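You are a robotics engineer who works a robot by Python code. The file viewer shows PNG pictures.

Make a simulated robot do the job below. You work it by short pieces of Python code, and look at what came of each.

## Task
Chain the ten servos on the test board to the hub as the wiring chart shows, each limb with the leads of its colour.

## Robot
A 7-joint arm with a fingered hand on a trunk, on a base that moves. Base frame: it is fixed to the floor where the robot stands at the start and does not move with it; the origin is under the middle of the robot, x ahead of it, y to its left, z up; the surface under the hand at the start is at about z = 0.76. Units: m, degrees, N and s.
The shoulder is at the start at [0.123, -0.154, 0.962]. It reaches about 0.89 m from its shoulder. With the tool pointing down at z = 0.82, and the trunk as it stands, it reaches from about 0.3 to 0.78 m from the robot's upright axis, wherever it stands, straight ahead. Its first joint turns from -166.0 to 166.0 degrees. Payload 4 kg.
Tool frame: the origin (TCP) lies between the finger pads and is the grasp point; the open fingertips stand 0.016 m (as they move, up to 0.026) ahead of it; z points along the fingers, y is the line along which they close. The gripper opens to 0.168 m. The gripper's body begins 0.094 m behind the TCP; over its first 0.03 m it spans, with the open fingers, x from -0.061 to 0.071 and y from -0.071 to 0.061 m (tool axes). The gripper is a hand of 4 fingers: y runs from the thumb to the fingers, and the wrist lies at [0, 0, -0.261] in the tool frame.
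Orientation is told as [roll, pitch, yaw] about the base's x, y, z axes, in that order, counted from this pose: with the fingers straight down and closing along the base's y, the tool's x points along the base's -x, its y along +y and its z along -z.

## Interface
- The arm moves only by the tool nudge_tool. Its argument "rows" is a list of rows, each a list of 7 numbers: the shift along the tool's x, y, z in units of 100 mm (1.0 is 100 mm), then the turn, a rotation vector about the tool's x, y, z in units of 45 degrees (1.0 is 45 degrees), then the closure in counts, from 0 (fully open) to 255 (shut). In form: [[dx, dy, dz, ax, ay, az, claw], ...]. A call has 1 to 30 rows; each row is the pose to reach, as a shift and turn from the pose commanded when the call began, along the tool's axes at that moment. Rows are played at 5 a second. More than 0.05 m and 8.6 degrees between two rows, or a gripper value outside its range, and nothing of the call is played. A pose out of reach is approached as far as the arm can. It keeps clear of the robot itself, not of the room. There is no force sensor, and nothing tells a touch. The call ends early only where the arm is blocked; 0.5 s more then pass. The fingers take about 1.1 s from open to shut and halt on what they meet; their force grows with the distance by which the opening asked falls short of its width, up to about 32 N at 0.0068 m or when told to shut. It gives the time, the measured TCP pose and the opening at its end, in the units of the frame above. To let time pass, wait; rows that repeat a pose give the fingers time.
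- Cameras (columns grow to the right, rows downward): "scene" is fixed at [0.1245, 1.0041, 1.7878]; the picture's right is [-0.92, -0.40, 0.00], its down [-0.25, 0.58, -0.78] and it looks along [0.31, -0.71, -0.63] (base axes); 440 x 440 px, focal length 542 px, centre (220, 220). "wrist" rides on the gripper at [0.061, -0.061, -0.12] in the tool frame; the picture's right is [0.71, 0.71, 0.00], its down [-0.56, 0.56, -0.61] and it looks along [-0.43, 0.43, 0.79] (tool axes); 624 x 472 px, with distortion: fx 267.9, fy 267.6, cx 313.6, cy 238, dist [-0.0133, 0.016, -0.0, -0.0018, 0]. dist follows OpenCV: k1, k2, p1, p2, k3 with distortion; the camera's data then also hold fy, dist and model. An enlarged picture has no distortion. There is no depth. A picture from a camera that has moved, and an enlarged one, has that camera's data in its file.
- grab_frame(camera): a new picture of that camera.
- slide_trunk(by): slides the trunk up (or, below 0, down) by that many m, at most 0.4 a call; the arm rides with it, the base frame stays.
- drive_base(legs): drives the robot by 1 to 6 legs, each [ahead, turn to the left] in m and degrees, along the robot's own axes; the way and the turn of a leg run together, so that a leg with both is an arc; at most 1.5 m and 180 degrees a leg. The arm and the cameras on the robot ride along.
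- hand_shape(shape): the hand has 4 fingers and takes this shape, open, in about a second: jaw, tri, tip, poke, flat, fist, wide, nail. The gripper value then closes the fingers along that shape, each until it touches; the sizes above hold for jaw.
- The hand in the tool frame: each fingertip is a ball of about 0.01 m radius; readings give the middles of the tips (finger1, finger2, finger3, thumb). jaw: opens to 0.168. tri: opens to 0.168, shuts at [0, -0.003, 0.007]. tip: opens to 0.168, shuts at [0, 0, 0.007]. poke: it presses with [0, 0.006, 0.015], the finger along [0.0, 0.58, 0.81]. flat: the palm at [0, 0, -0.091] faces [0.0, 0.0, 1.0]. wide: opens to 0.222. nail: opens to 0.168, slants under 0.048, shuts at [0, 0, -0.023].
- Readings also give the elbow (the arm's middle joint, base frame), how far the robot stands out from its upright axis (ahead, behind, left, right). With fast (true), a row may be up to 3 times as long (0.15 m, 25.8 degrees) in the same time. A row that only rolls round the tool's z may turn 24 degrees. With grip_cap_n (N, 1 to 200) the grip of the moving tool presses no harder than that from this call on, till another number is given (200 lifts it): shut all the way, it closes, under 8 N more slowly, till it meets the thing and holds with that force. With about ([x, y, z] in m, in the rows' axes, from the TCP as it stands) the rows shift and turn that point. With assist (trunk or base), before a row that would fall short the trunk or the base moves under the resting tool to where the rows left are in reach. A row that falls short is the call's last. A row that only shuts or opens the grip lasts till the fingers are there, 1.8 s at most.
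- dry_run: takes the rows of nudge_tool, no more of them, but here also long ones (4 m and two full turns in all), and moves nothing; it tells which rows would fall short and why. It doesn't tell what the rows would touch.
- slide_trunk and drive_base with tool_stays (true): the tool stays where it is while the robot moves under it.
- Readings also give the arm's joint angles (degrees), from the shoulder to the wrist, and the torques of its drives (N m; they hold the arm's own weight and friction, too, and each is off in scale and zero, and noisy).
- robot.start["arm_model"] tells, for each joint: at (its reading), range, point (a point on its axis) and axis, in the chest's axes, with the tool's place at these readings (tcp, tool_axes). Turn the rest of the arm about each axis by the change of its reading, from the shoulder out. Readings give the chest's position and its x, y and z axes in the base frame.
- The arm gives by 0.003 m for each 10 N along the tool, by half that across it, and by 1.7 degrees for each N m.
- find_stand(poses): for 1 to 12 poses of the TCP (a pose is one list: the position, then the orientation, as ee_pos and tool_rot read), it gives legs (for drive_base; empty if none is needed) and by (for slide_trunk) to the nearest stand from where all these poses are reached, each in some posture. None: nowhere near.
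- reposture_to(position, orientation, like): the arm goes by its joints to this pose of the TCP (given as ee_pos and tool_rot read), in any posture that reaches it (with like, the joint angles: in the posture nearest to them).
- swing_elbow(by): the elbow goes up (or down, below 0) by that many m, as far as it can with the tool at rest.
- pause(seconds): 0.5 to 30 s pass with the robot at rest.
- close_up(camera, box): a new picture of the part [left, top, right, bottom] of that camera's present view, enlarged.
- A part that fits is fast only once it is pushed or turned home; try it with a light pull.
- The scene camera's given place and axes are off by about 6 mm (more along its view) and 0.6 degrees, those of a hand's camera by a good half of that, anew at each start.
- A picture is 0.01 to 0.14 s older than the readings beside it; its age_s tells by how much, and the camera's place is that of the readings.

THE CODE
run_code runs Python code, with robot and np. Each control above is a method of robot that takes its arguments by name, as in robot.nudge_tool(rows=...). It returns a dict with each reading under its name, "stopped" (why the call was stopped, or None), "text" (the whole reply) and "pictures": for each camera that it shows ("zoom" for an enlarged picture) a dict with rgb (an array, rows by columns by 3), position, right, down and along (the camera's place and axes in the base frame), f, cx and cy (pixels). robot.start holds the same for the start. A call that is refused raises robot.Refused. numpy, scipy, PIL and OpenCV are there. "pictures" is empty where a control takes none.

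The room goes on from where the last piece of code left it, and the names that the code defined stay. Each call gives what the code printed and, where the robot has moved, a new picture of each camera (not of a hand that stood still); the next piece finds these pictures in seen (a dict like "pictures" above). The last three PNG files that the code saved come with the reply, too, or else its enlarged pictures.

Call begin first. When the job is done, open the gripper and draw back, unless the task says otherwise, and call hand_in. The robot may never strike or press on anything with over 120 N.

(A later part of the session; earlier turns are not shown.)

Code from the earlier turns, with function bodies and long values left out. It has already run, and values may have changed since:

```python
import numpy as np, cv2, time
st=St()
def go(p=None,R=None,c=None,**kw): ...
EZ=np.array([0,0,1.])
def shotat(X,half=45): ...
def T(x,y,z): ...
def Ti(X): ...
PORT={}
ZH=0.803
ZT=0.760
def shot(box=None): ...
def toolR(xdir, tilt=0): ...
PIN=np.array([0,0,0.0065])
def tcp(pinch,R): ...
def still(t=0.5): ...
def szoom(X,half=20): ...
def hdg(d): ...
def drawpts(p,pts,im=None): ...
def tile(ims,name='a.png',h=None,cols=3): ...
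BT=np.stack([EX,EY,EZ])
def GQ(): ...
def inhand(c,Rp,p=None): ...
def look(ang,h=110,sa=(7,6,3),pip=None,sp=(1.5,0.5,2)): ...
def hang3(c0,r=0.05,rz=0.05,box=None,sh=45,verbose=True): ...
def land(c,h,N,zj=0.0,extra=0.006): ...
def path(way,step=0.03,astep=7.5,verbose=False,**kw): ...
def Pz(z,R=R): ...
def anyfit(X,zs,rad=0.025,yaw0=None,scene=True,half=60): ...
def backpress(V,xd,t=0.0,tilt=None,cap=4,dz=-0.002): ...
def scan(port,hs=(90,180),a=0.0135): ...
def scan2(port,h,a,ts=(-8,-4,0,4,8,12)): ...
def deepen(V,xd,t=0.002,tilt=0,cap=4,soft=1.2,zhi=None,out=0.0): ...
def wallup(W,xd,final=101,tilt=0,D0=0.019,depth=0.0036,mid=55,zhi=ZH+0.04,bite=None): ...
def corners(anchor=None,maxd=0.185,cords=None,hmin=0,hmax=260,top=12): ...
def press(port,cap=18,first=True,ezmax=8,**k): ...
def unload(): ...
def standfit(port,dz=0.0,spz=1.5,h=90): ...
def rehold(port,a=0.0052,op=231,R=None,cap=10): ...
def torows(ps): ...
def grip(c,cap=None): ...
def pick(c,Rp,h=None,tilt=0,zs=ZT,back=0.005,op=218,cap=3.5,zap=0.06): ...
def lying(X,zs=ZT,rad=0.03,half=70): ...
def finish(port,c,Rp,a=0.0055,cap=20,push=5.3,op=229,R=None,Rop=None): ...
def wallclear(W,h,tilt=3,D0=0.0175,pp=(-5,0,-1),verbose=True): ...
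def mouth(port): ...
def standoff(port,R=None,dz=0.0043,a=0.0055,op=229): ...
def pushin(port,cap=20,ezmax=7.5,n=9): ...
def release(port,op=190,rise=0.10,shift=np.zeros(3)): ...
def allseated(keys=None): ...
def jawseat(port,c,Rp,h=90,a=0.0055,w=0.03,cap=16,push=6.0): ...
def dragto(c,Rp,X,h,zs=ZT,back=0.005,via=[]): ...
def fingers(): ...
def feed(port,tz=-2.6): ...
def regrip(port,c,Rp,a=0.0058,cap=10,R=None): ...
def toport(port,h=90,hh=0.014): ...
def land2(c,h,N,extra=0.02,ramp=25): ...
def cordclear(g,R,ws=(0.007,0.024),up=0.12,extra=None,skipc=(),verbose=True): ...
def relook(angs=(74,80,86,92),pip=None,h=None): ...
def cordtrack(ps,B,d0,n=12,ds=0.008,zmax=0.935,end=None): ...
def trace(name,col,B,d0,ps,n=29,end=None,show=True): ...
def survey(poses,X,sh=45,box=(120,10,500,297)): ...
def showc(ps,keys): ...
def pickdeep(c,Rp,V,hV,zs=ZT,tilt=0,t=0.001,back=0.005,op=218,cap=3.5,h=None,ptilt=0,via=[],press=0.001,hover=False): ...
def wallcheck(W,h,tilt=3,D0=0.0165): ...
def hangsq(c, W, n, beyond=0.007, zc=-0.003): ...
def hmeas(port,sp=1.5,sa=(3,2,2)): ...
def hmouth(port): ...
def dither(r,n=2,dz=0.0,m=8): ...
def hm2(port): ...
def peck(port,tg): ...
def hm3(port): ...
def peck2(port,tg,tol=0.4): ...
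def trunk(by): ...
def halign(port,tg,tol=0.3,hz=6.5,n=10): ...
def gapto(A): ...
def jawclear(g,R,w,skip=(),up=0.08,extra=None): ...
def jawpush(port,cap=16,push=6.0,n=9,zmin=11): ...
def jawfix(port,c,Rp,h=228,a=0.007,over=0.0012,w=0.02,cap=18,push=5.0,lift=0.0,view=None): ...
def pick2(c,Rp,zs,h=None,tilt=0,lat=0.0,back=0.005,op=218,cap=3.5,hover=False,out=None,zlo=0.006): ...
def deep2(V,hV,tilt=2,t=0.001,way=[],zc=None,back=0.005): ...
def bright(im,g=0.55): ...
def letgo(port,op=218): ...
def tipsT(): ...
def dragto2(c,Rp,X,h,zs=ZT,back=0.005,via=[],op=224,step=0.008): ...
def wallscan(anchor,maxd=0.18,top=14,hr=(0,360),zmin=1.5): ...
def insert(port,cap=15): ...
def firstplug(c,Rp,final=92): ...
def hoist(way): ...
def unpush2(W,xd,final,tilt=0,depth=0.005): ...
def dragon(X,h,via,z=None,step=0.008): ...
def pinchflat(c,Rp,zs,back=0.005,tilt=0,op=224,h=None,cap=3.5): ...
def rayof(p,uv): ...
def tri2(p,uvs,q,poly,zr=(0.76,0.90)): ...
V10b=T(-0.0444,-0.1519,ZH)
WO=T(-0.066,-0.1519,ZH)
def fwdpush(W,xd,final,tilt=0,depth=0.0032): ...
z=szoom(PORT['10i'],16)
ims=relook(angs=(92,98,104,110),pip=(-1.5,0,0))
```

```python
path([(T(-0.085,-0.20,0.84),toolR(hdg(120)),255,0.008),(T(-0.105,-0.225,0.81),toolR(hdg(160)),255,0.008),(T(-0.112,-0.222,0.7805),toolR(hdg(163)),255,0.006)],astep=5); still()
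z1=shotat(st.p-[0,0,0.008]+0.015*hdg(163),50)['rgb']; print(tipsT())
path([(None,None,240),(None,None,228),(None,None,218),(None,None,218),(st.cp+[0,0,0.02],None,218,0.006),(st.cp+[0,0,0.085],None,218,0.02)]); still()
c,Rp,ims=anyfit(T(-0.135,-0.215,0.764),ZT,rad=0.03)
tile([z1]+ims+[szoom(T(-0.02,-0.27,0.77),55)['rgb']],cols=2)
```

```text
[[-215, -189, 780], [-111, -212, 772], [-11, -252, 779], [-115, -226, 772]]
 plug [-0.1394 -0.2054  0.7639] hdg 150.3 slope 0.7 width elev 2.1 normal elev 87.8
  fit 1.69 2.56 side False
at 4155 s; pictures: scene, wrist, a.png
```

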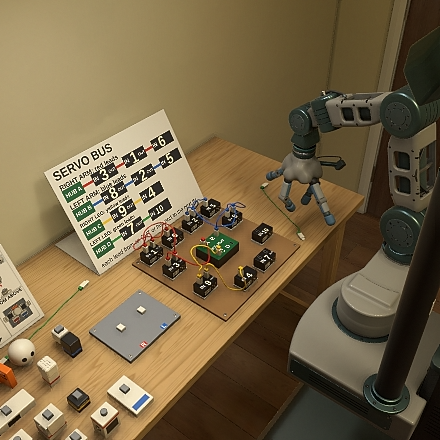

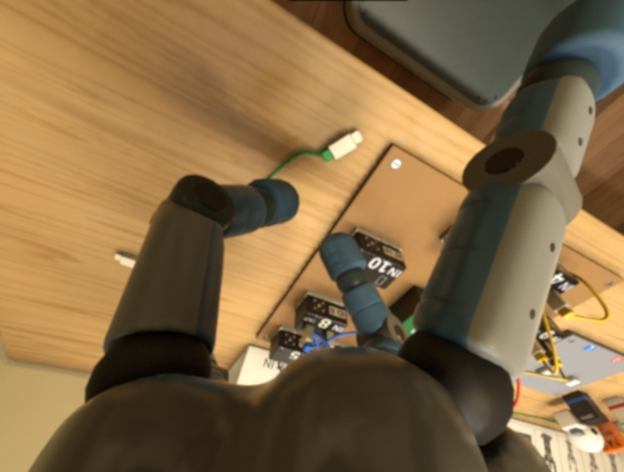

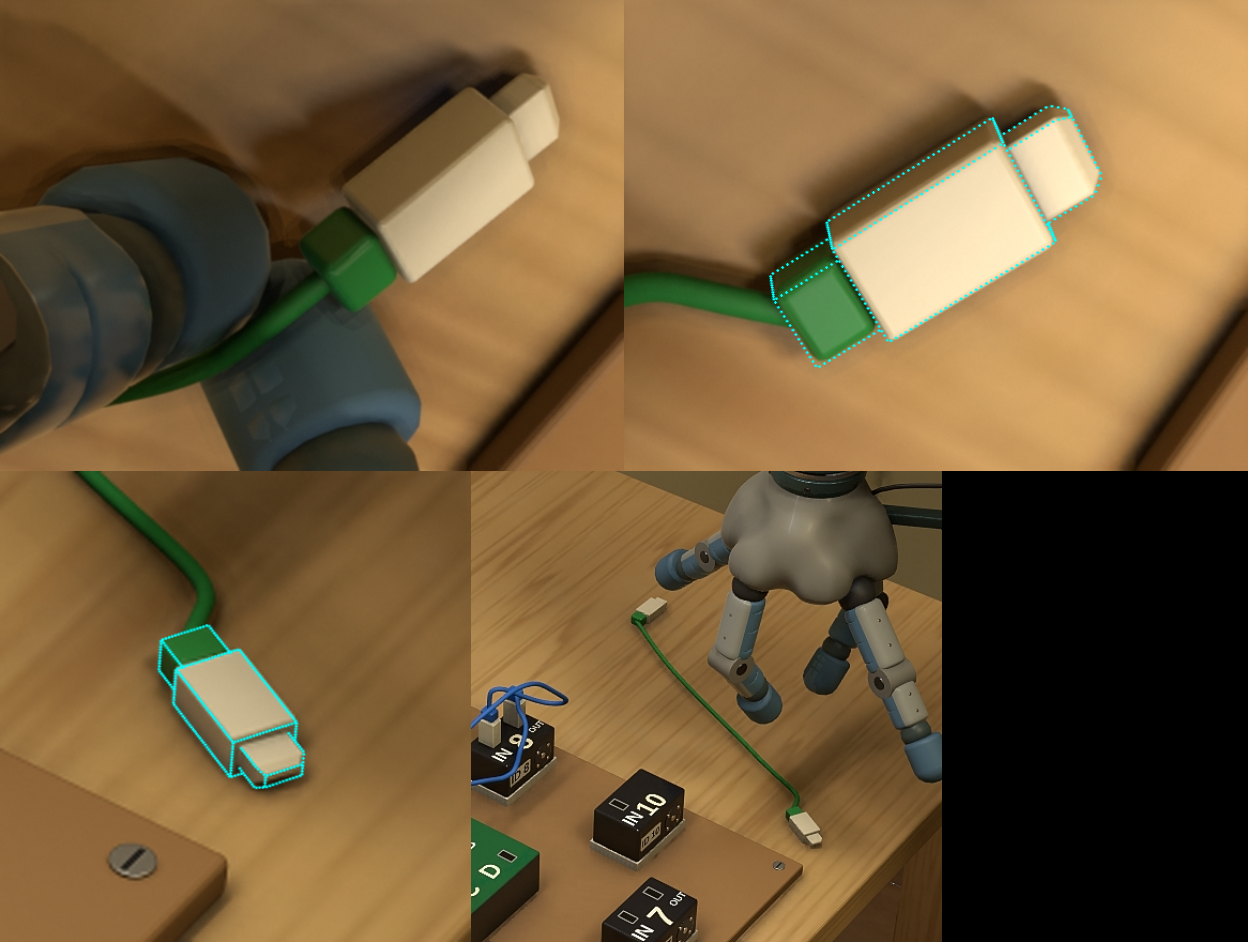

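```python
c,Rp,ims=lying(c,ZT)
g,R=pinchflat(c,Rp,ZT,back=0.006,tilt=0,op=224)
assert 0.005<st.w<0.0118
way=[(st.cp+[0,0,0.004],None,255,0.003),(T(-0.12,-0.20,0.815),toolR(hdg(148),-1),255,0.008),(T(-0.09,-0.18,0.833),toolR(hdg(142),-2),255,0.008)]
ims=deep2(V10b,136,tilt=-2,way=way,back=0.006)
tile(ims+[szoom(T(-0.0,-0.19,0.81),50)['rgb']],cols=2)
```

```text
plug at [-0.1394 -0.2054  0.7639] heading in table frame 150.7 fit 0.75 1.95 0.84
pinch err [-0.8  0.1  0.8] w 0.0089 [[14.4, 6.6], [-12.9, 7.6]]
 deepen err [ 0.1  0.6 -1. ] 0.0083 0.0078
fit 1.84 0.85 {'pip': array([-5.7,  0.9, -1.4]), 'ang': 1.1, 'skew': array([-0.7, -1.9]), 'down': -0.9} w 0.0075
at 4174 s; pictures: scene, wrist, a.png
```

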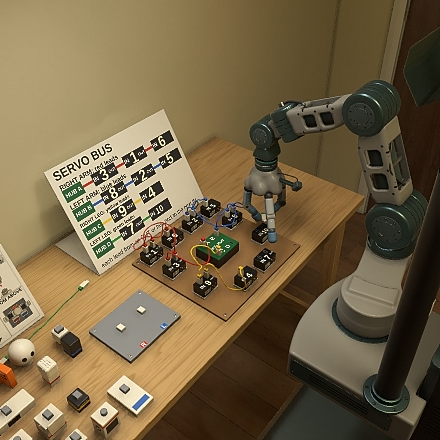

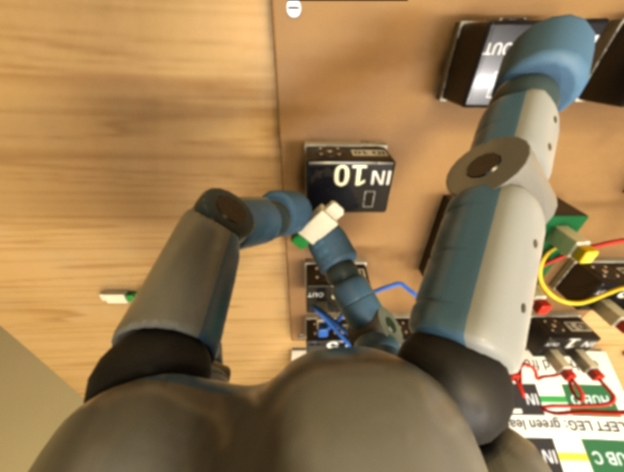

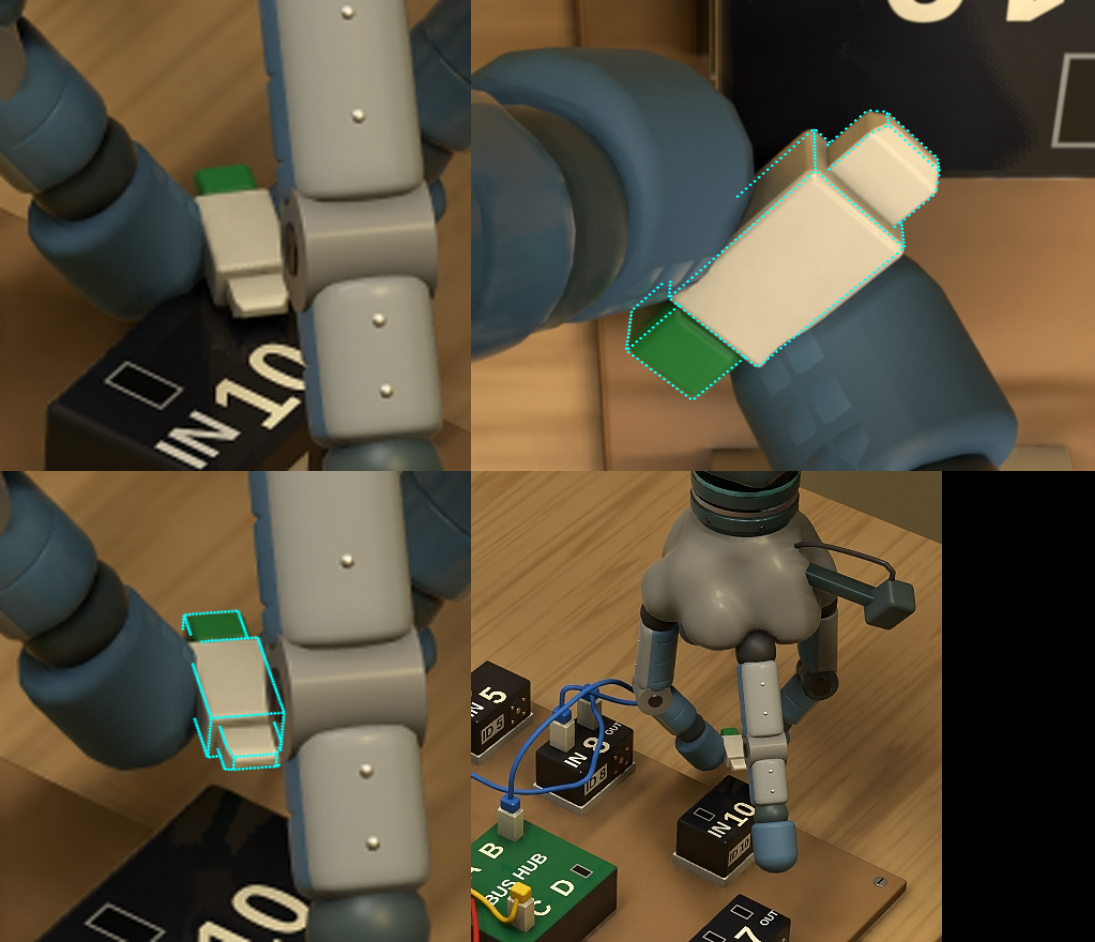

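```python
go(st.cp+[0,0,0.012],step=0.006); go(np.r_[(WO-0.030*hdg(90))[:2],0.845],toolR(hdg(90),2),step=0.008,astep=4); still()
ims=look(0,None,sp=(1.5,0.5,2.5),sa=(7,12,3))
tile(ims+[shot()['rgb'],szoom(T(-0.04,-0.23,0.81),40)['rgb']],cols=2)
```

```text
fit 1.34 0.76 {'pip': array([-6.4,  0.4, -3.1]), 'ang': 1.0, 'skew': array([-1. ,  0.5]), 'down': 2.9} w 0.0075
at 4179 s; pictures: scene, wrist, a.png
```

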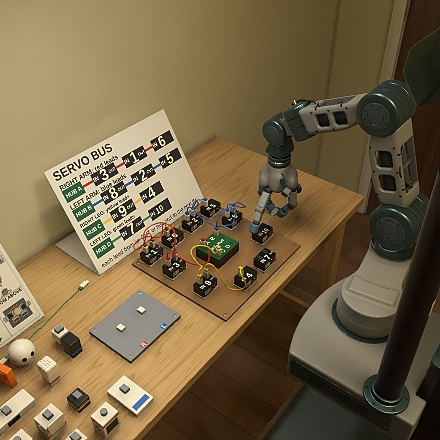

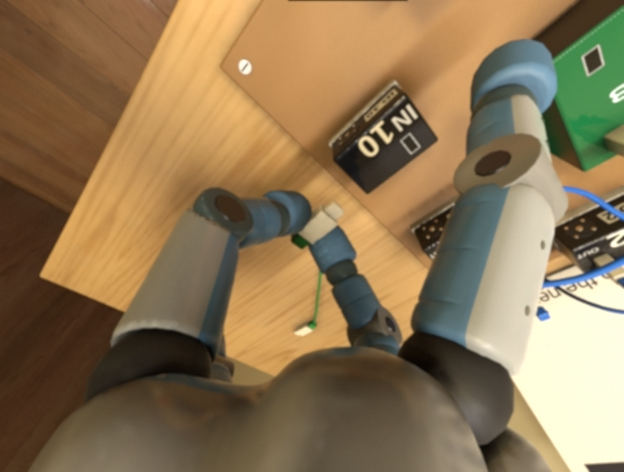

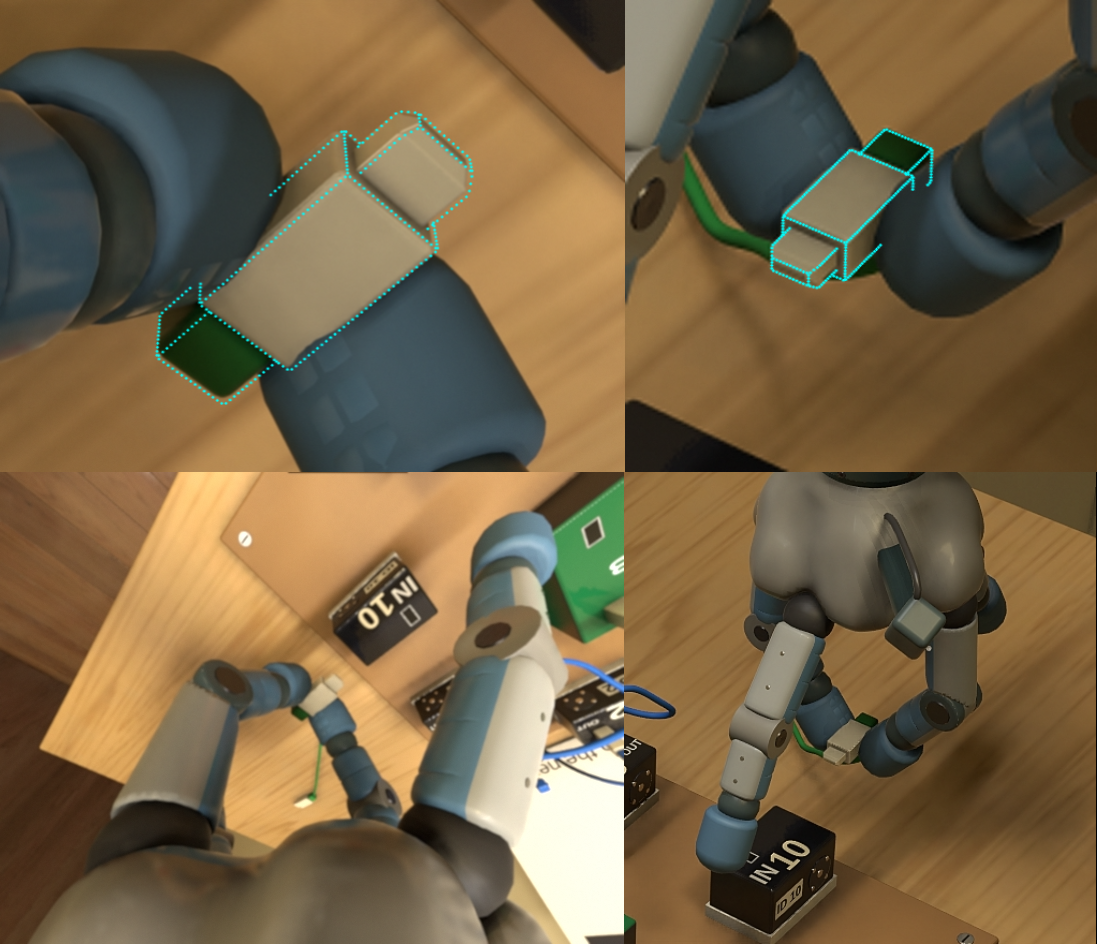

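```python
p=shot([280,305,335,347])
d=rayof(p,(312,236)); X=p['position']+d*(0.764-p['position'][2])/d[2]; print(np.round(Ti(X),4))
z=szoom(X,14)
tile([p['rgb'],z['rgb'],szoom(T(-0.0,-0.25,0.79),50)['rgb']],cols=3)
```

```text
[ 0.078 -0.337  0.764]
at 4179 s; pictures: a.png
```

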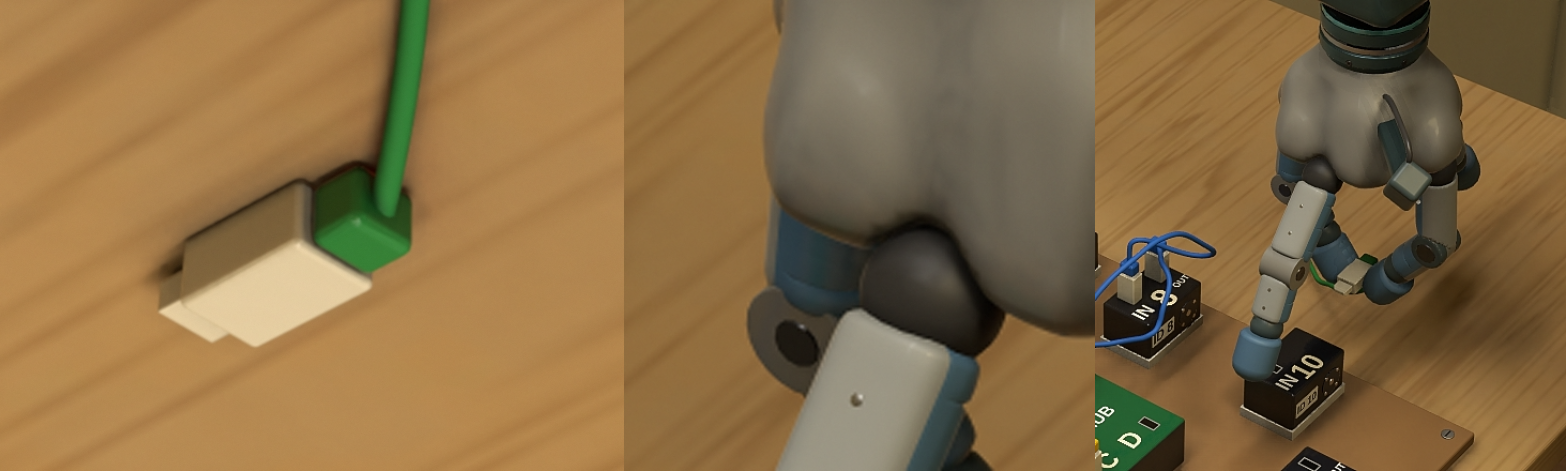

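```python
go(T(-0.075,-0.18,0.90),step=0.01); still()
tile([shot()['rgb'],szoom(T(-0.04,-0.22,0.85),30)['rgb']],cols=2)
```

```text
at 4182 s; pictures: scene, wrist, a.png
```

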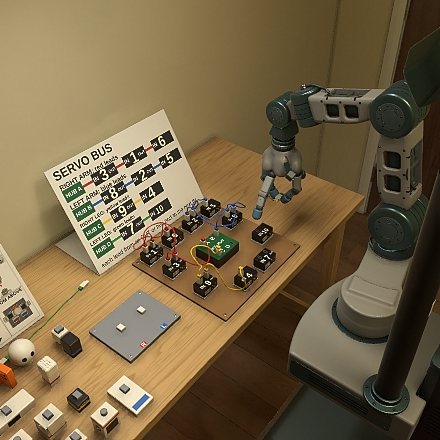

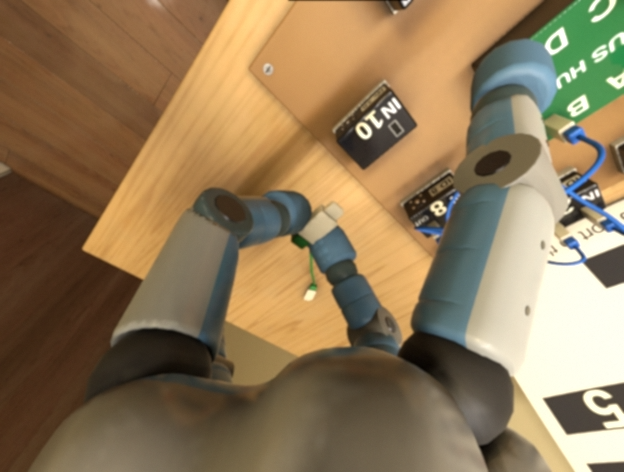

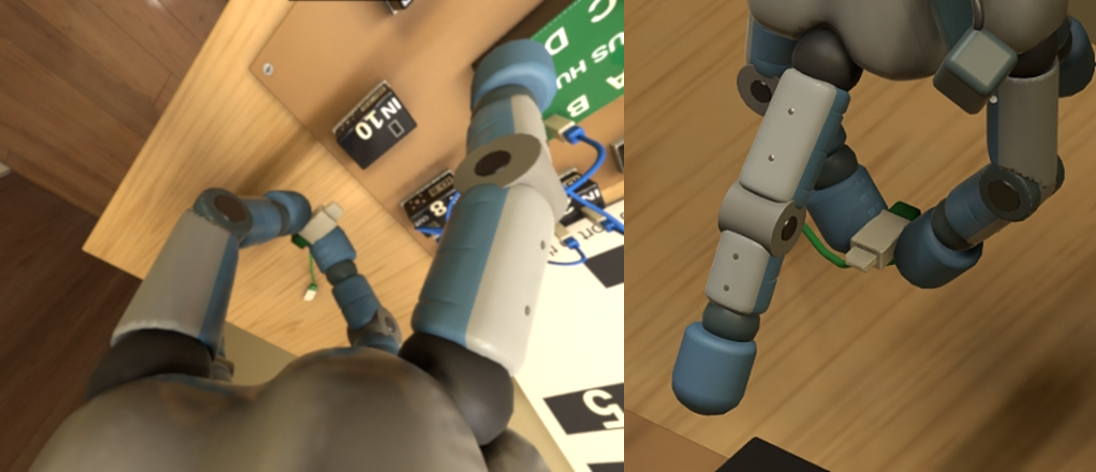

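```python
go(np.r_[(WO-0.030*hdg(90))[:2],0.845],toolR(hdg(90),2),step=0.008,astep=4); still()
ims=look(0,None,sp=(1.5,0.5,2.5),sa=(7,12,3))
wallup(WO,hdg(90),90,2,0.0165,zhi=0.834); go(st.cp+[0,0,0.02],step=0.008); still()
ims=relook(angs=(70,76,82,88),pip=(-2,0,0))
tile([bright(i,0.7) for i in ims]+[szoom(T(-0.04,-0.22,0.82),40)['rgb']],cols=3)
```

```text
fit 1.47 0.81 {'pip': array([-5.9,  0.7, -1.8]), 'ang': 1.1, 'skew': array([-0.9, -1. ]), 'down': 3.0} w 0.0075
 wall err [-1.8  1.4 -0.8] 0.0075
fit 0.92 {'pip': array([-2.7,  0.7, -0.7]), 'ang': 82.8, 'skew': array([1.1, 0.7]), 'down': 84.6} w 0.0075
at 4196 s; pictures: scene, wrist, a.png
```

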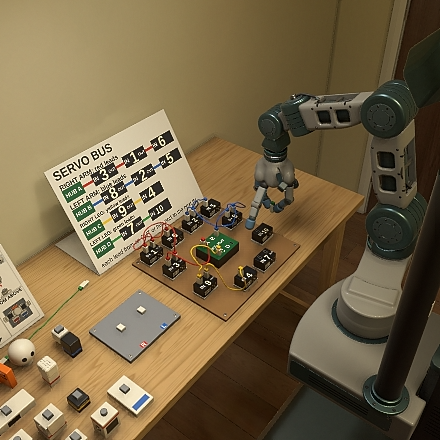

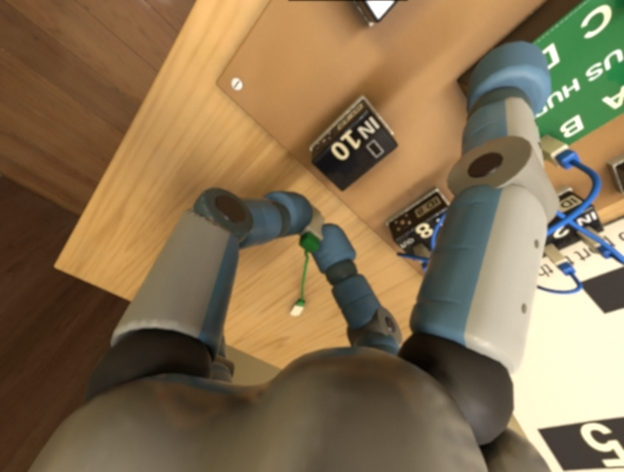

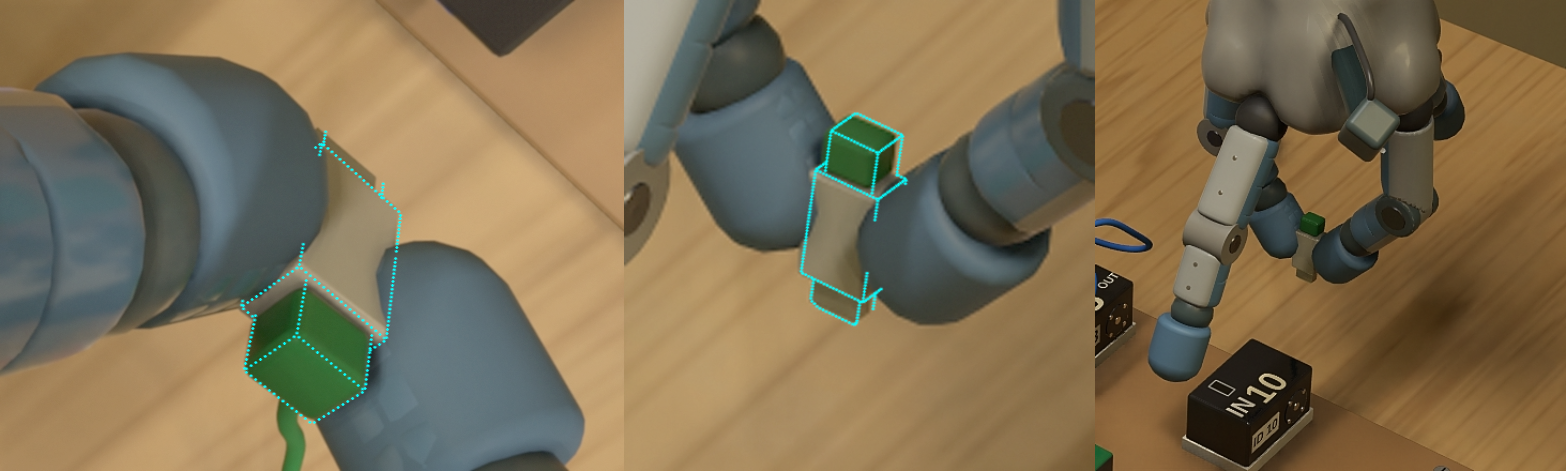

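```python
grip(255,cap=6); st.hold=(st.ct.copy(),st.Rt.copy(),dict(st.d))
path([(T(-0.06,-0.20,0.95),toolR(hdg(90)),255,0.012),(T(-0.07,-0.215,1.01),None,255,0.010),(T(-0.08,-0.215,1.075),None,255,0.010)]); still(3.0); print(st.w)
tile([shot()['rgb'],szoom(T(-0.08,-0.22,0.95),70)['rgb'],szoom(T(-0.08,-0.22,0.83),20)['rgb']],cols=3)
```

```text
0.0067
at 4205 s; pictures: scene, wrist, a.png
```

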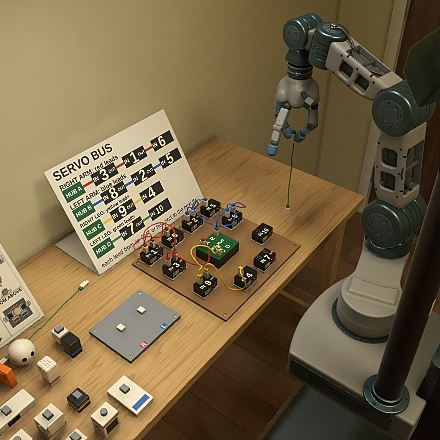

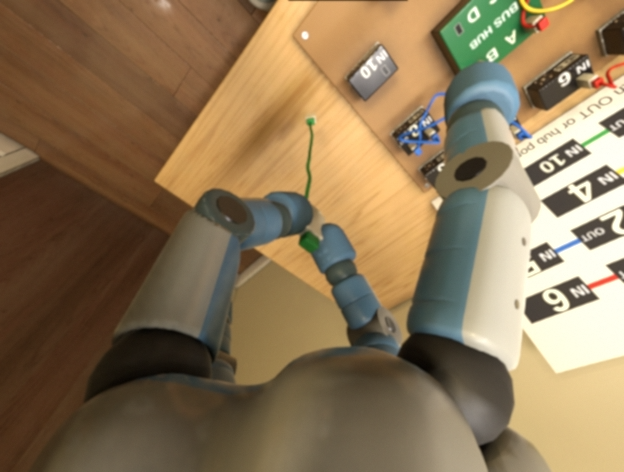

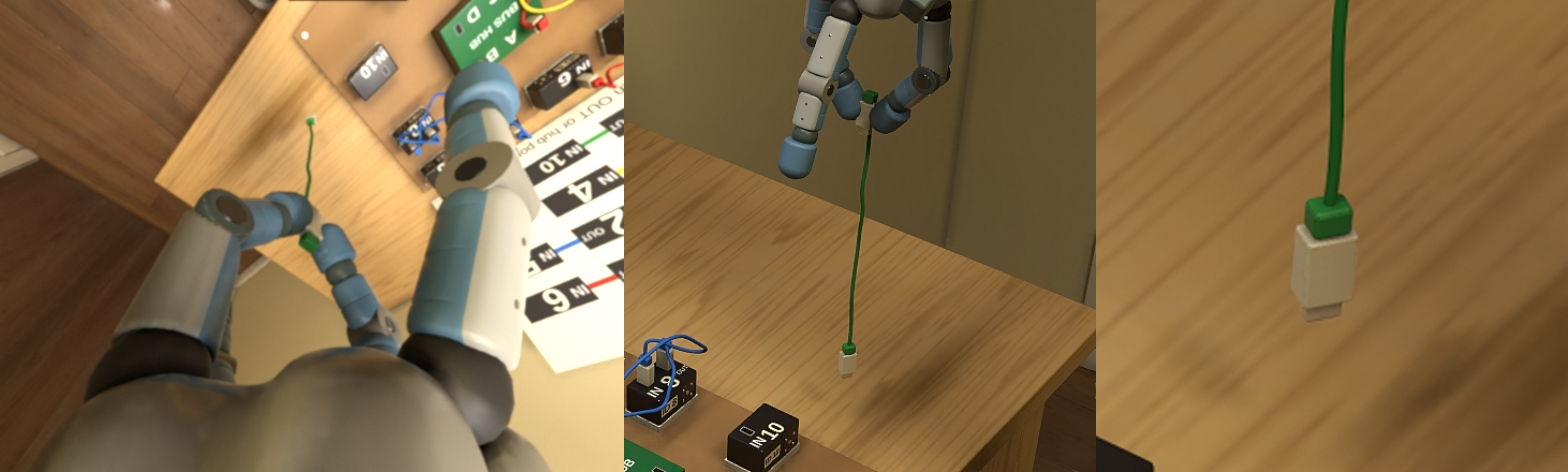

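```python
c2,Rp2,h2,ims=hang3(st.p-[0,0,0.245],r=0.03,rz=0.03)
print(np.round(Ti(c2),4),h2)
tile(ims,cols=3)
```

```text
hanging at [-0.0837 -0.2127  0.8272] face normal 149.1 down 90 fit 1.86
[-0.0837 -0.2127  0.8272] 149.11940151926353
at 4205 s; pictures: a.png
```

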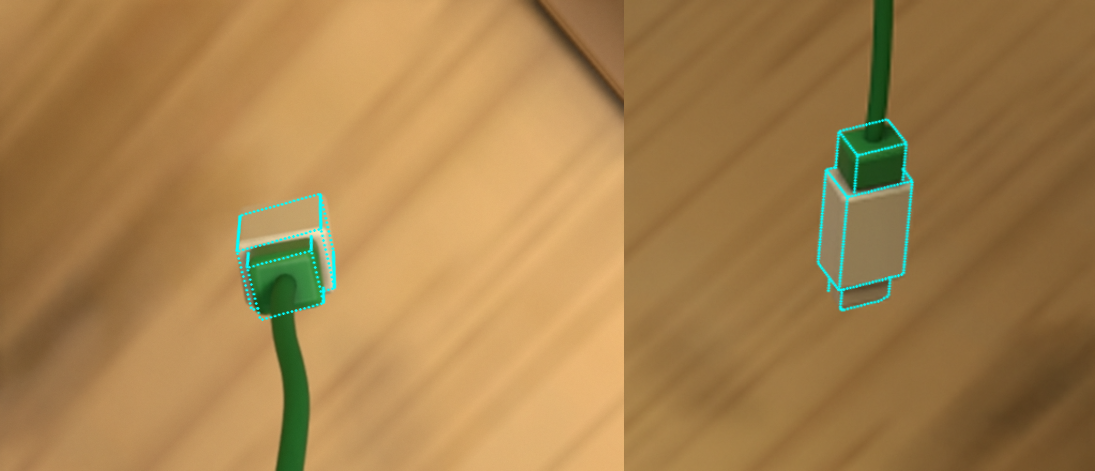

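```python
X,hh=land(c2,149,T(-0.095,-0.325,ZT),extra=0.012)
print(np.round(Ti(X),4),hh)
cs,Rs,ims=anyfit(T(-0.112,-0.315,0.764),ZT,rad=0.03)
tile(ims+[szoom(T(-0.1,-0.25,0.85),60)['rgb']],cols=3)
```

```text
hanging at [-0.0919 -0.3201  0.7914] face normal 145.6 down 88 fit 1.61
[-0.133 -0.299  0.756] 145.62694398046034
 plug [-0.1089 -0.3158  0.7641] hdg -35.5 slope 1.3 width elev -3.4 normal elev 86.3
  fit 1.35 2.25 side False
at 4215 s; pictures: scene, wrist, a.png
```

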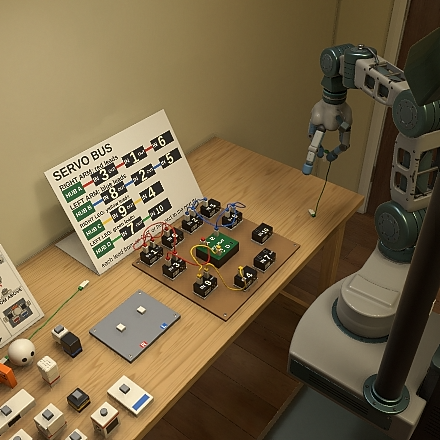

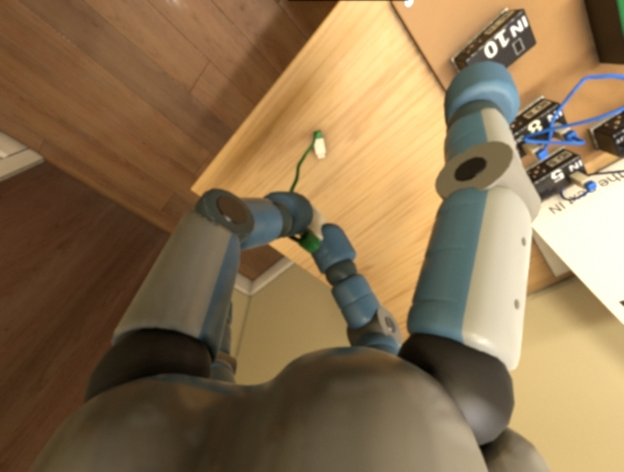

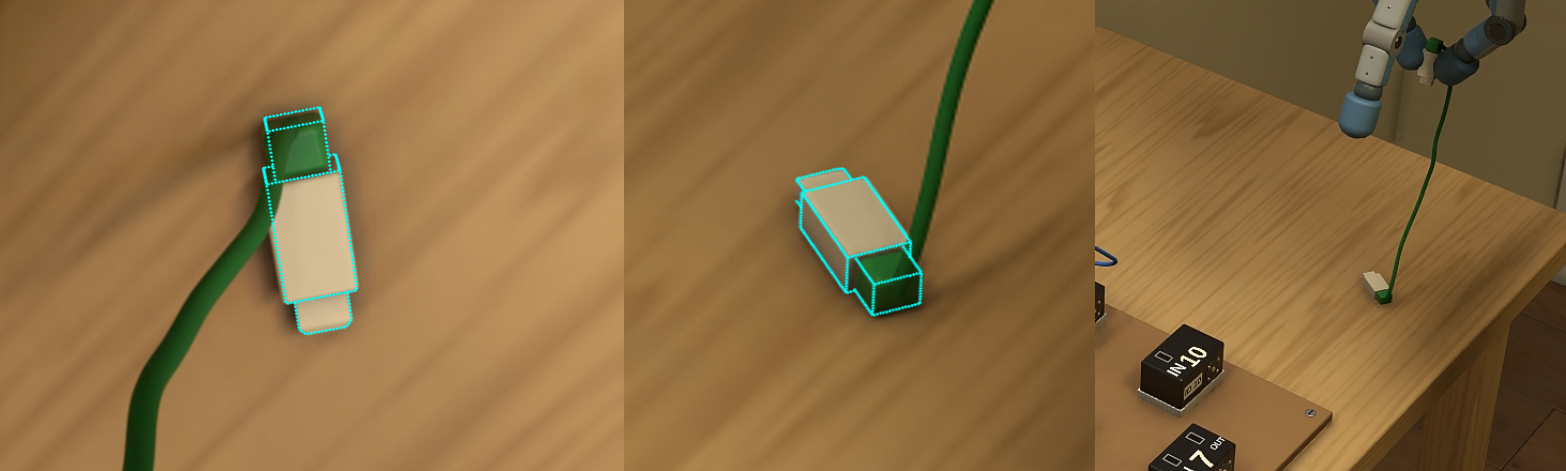

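```python
st.ct,st.Rt,st.d=st.hold; grip(255,cap=5)
R=toolR(hdg(90),6)
path([(T(-0.12,-0.20,0.955),R,255,0.012),(T(-0.12,-0.14,0.905),R,255,0.01),(T(-0.119,-0.09,0.872),R,255,0.007),(T(-0.119,-0.022,0.868),R,255,0.006)]); still()
grip(255,cap=4); still()
ims=relook(angs=(76,82,88)); print(tipsT())
tile([bright(i,0.7) for i in ims]+[shot()['rgb'],szoom(T(-0.12,-0.12,0.80),55)['rgb']],cols=2)
```

```text
fit 0.93 {'pip': array([-1.5, -0.2, -1.1]), 'ang': 84.8, 'skew': array([1.1, 1. ]), 'down': 88.7} w 0.0058
[[-119, 84, 854], [-107, -21, 860], [-120, -125, 875], [-131, -21, 859]]
at 4226 s; pictures: scene, wrist, a.png
```

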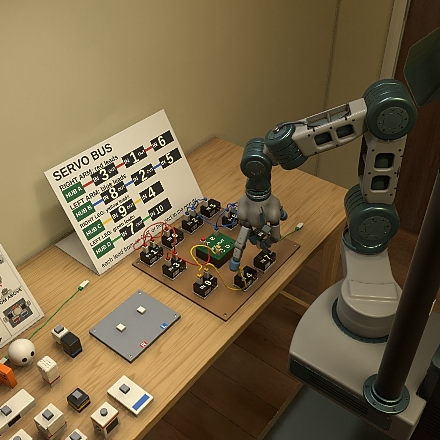

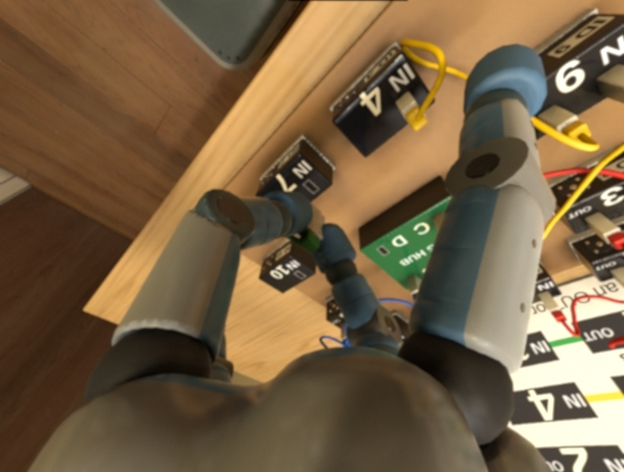

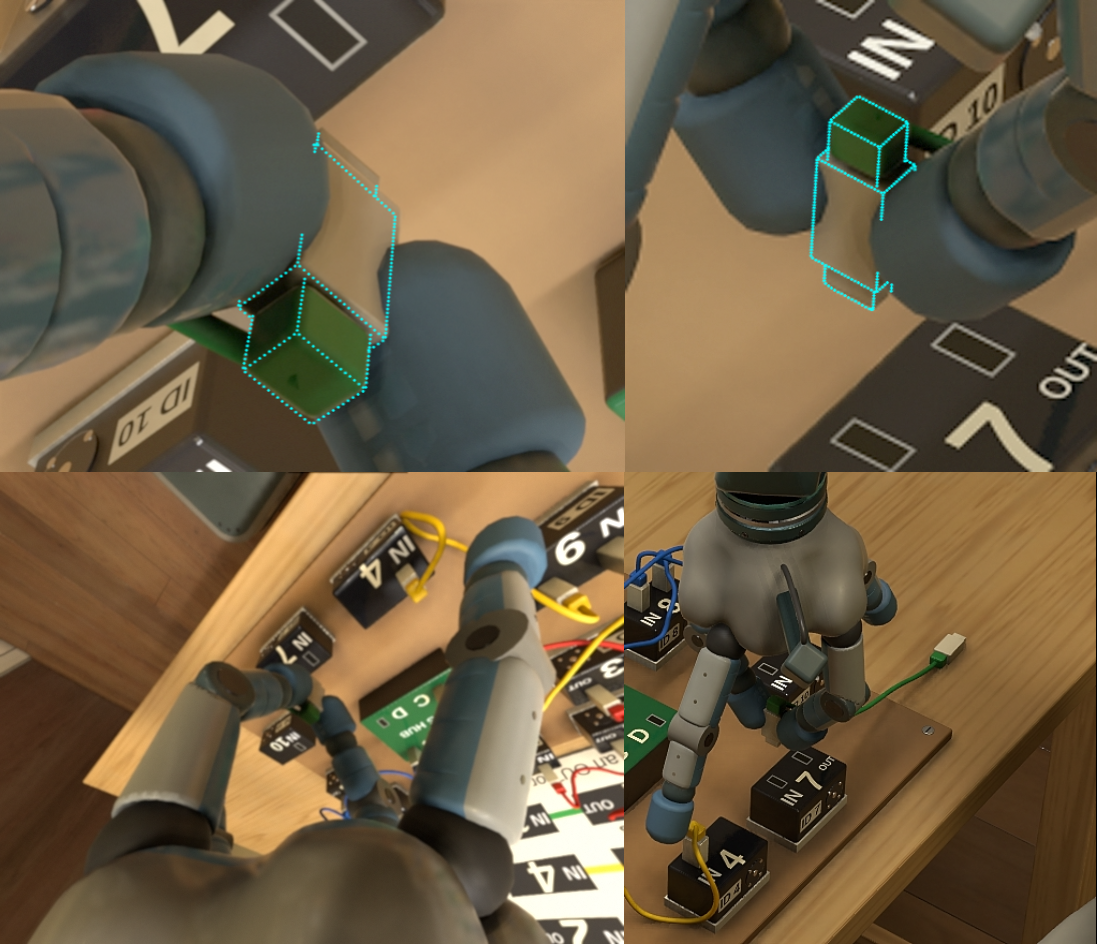

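```python
ims=toport('7i',90); print(tipsT())
ims=mouth('7i'); print(st.w,tipsT())
tile([bright(i,0.7) for i in ims]+[shot()['rgb'],szoom(T(-0.12,0.02,0.81),32)['rgb']],cols=2)
```

```text
tool hdg 91.1 tilt 5.2
 clear f1,f2,f3,th [[22.1, 4.5, 47.5, 4.6], [8.3, 4.5, 40.5, 4.6], [-3.1, 4.5, 35.2, 4.6]]
  tip [-1.4  2.4 11. ] lean [-1.  2.] yaw 0.3 pip [-2.7  0.2 -1.1] ang 83.0 cc 0.42 err [-1.4  2.5 -2.4]
[[-123, 80, 830], [-108, -27, 834], [-118, -133, 849], [-132, -28, 834]]
  tip [-0.   0.4  3.8] lean [-0.9  1.8] yaw 0.9 pip [-2.8  0.3 -1. ] ang 83.2 cc 0.44 err [-2.   3.1 -2.2]
  tip [-0.6 -0.4  2.4] lean [-0.9  1.7] yaw 0.8 pip [-3.   0.5 -0.9] ang 83.3 cc 0.47 err [-1.2  1.9 -1.1]
  tip [ 0.2 -0.1  0.6] lean [-0.9  0.1] yaw 0.7 pip [-3.1  0.4 -0.8] ang 84.8 cc 0.39 err [-1.5  2.7 -0.8]
0.0057 [[-122, 78, 821], [-107, -29, 825], [-117, -135, 839], [-130, -30, 824]]
at 4233 s; pictures: scene, wrist, a.png
```

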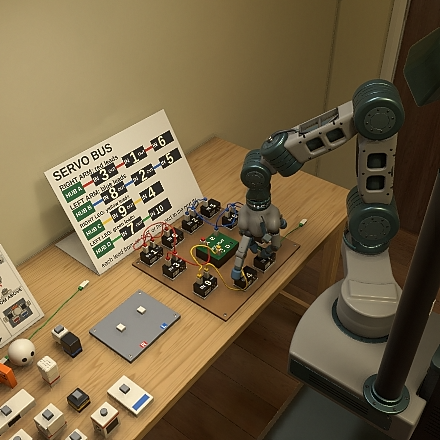

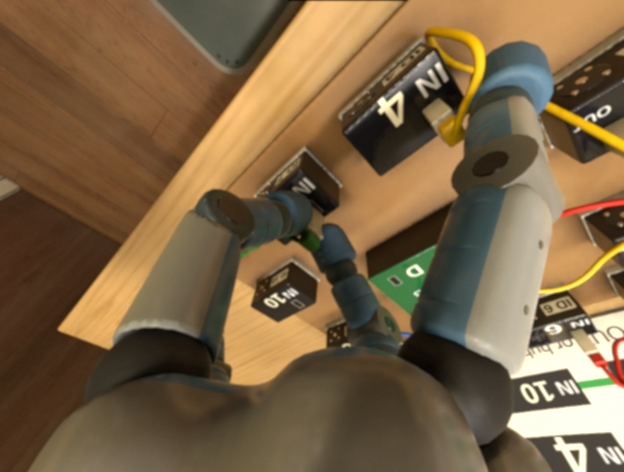

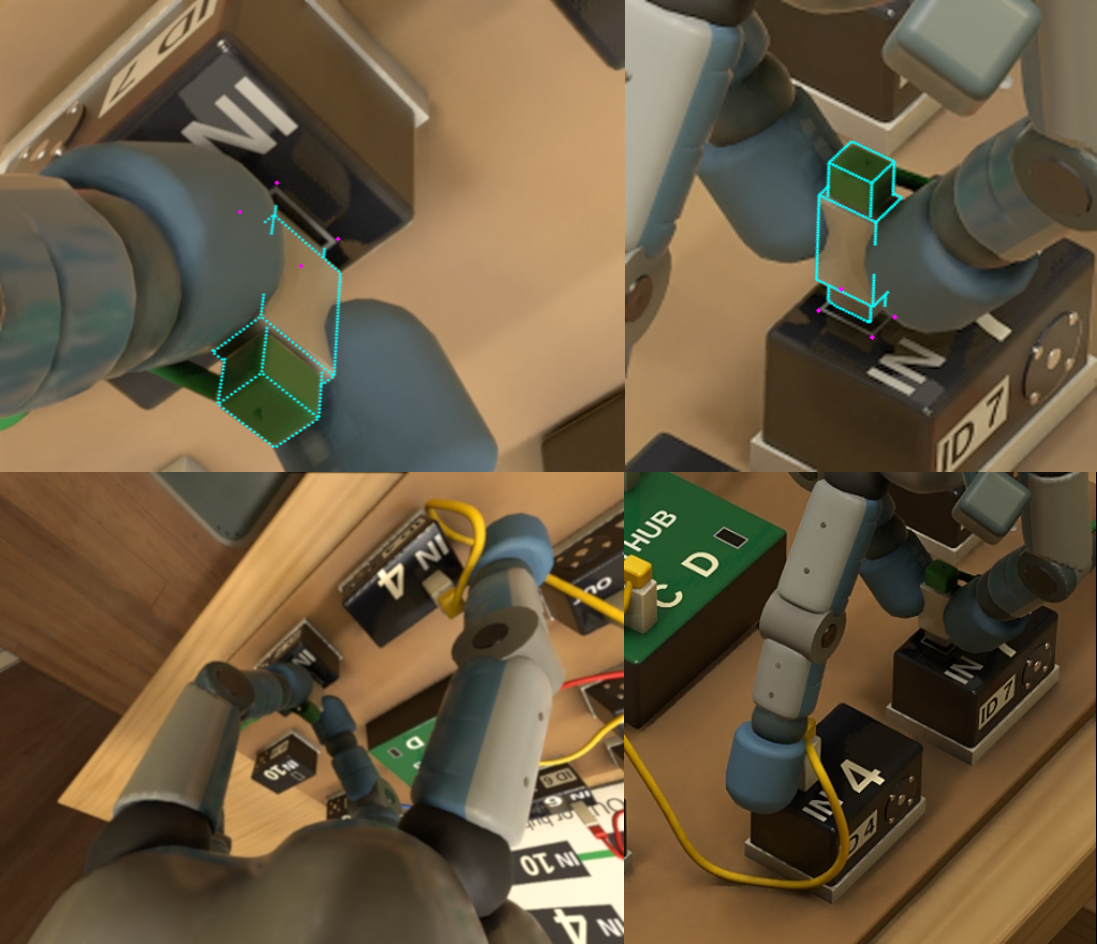

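```python
ims=feed('7i'); print(st.w,tipsT(),'hp',((st.p+st.R@PIN)[2]-ZH)*1000)
c,Rp,ims2=standfit('7i',0.0043,1.5,90); print(inhand(c,Rp))
tile([bright(i,0.7) for i in ims2],cols=2)
```

```text
feed [(-1.4, -1.4), (-2.3, -0.9)] w 0.0057
  tip [ 0.8 -0.8 -2.2] lean [-1.   0.2] yaw 0.6 pip [-2.6  0.6 -0.7] ang 84.8 cc 0.37 err [-1.6  2.8 -0.9]
0.0057 [[-122, 78, 818], [-107, -29, 822], [-117, -135, 836], [-130, -30, 821]] hp 17.825720676708624
  stand tip [ 0.4 -0.3 -1.6] rot [ 0.2 -0.4  1.1] fit 1.28 0.34
{'pip': array([-2.4,  1.1, -0.8]), 'ang': 84.6, 'skew': array([-0.1,  1.2]), 'down': 88.8}
at 4235 s; pictures: scene, wrist, a.png
```

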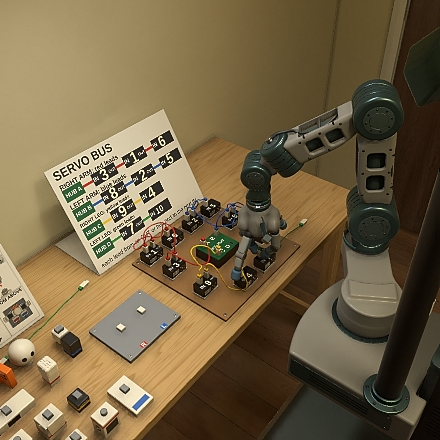

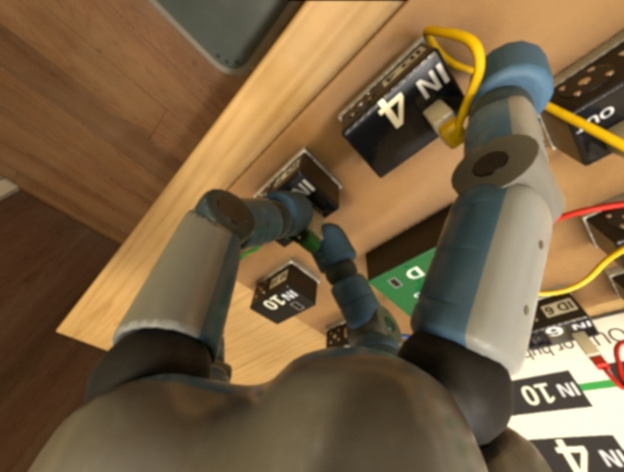

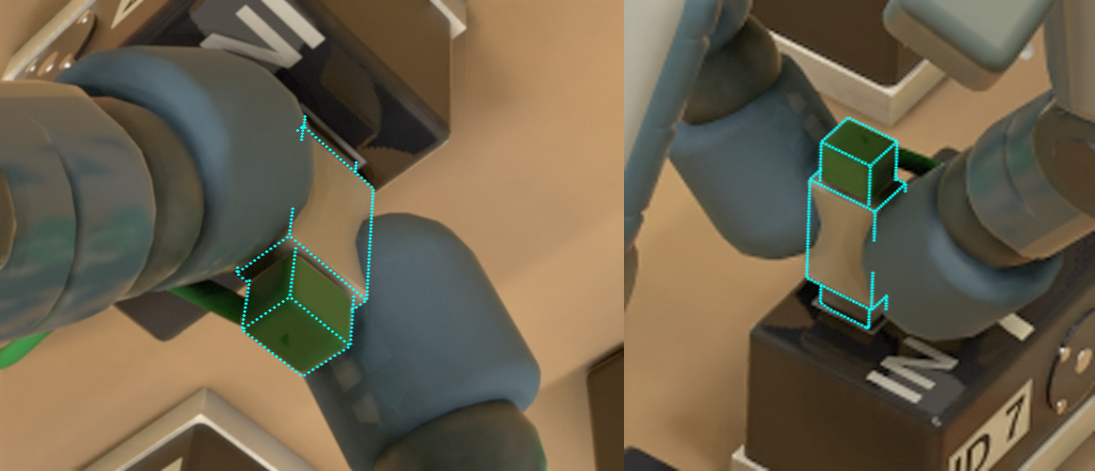

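```python
go(st.cp-[0,0,0.0014]); still(); go(st.cp-[0,0,0.001]); still(); print(np.round(BT@(st.p-st.cp)*1000,1),'hp',((st.p+st.R@PIN)[2]-ZH)*1000)
c,Rp,ims=standfit('7i',0.0043,1.5,90)
c,Rp,ims2=standoff('7i',toolR(hdg(90),-15),dz=0.0043,a=0.0058,op=230)
print(st.w,tipsT(),inhand(c,Rp))
tile([bright(i,0.7) for i in ims2]+[shot()['rgb'],szoom(T(-0.12,-0.05,0.81),50)['rgb']],cols=2)
```

```text
[-0.4  2.1  0.5] hp 16.82572067670862
  stand tip [ 0.5 -0.2 -2.3] rot [ 1.5 -3.9  2. ] fit 1.11 0.44
  stand tip [ 0.2  0.4 -1. ] rot [-2.3 -3.9  1.7] fit 1.43 0.78
0.0163 [[-120, 84, 872], [-102, -31, 820], [-118, -155, 808], [-137, -30, 822]] {'pip': array([-2.4,  1.6, -0.9]), 'ang': 101.1, 'skew': array([-1.7, -2.2]), 'down': 85.8}
at 4241 s; pictures: scene, wrist, a.png
```

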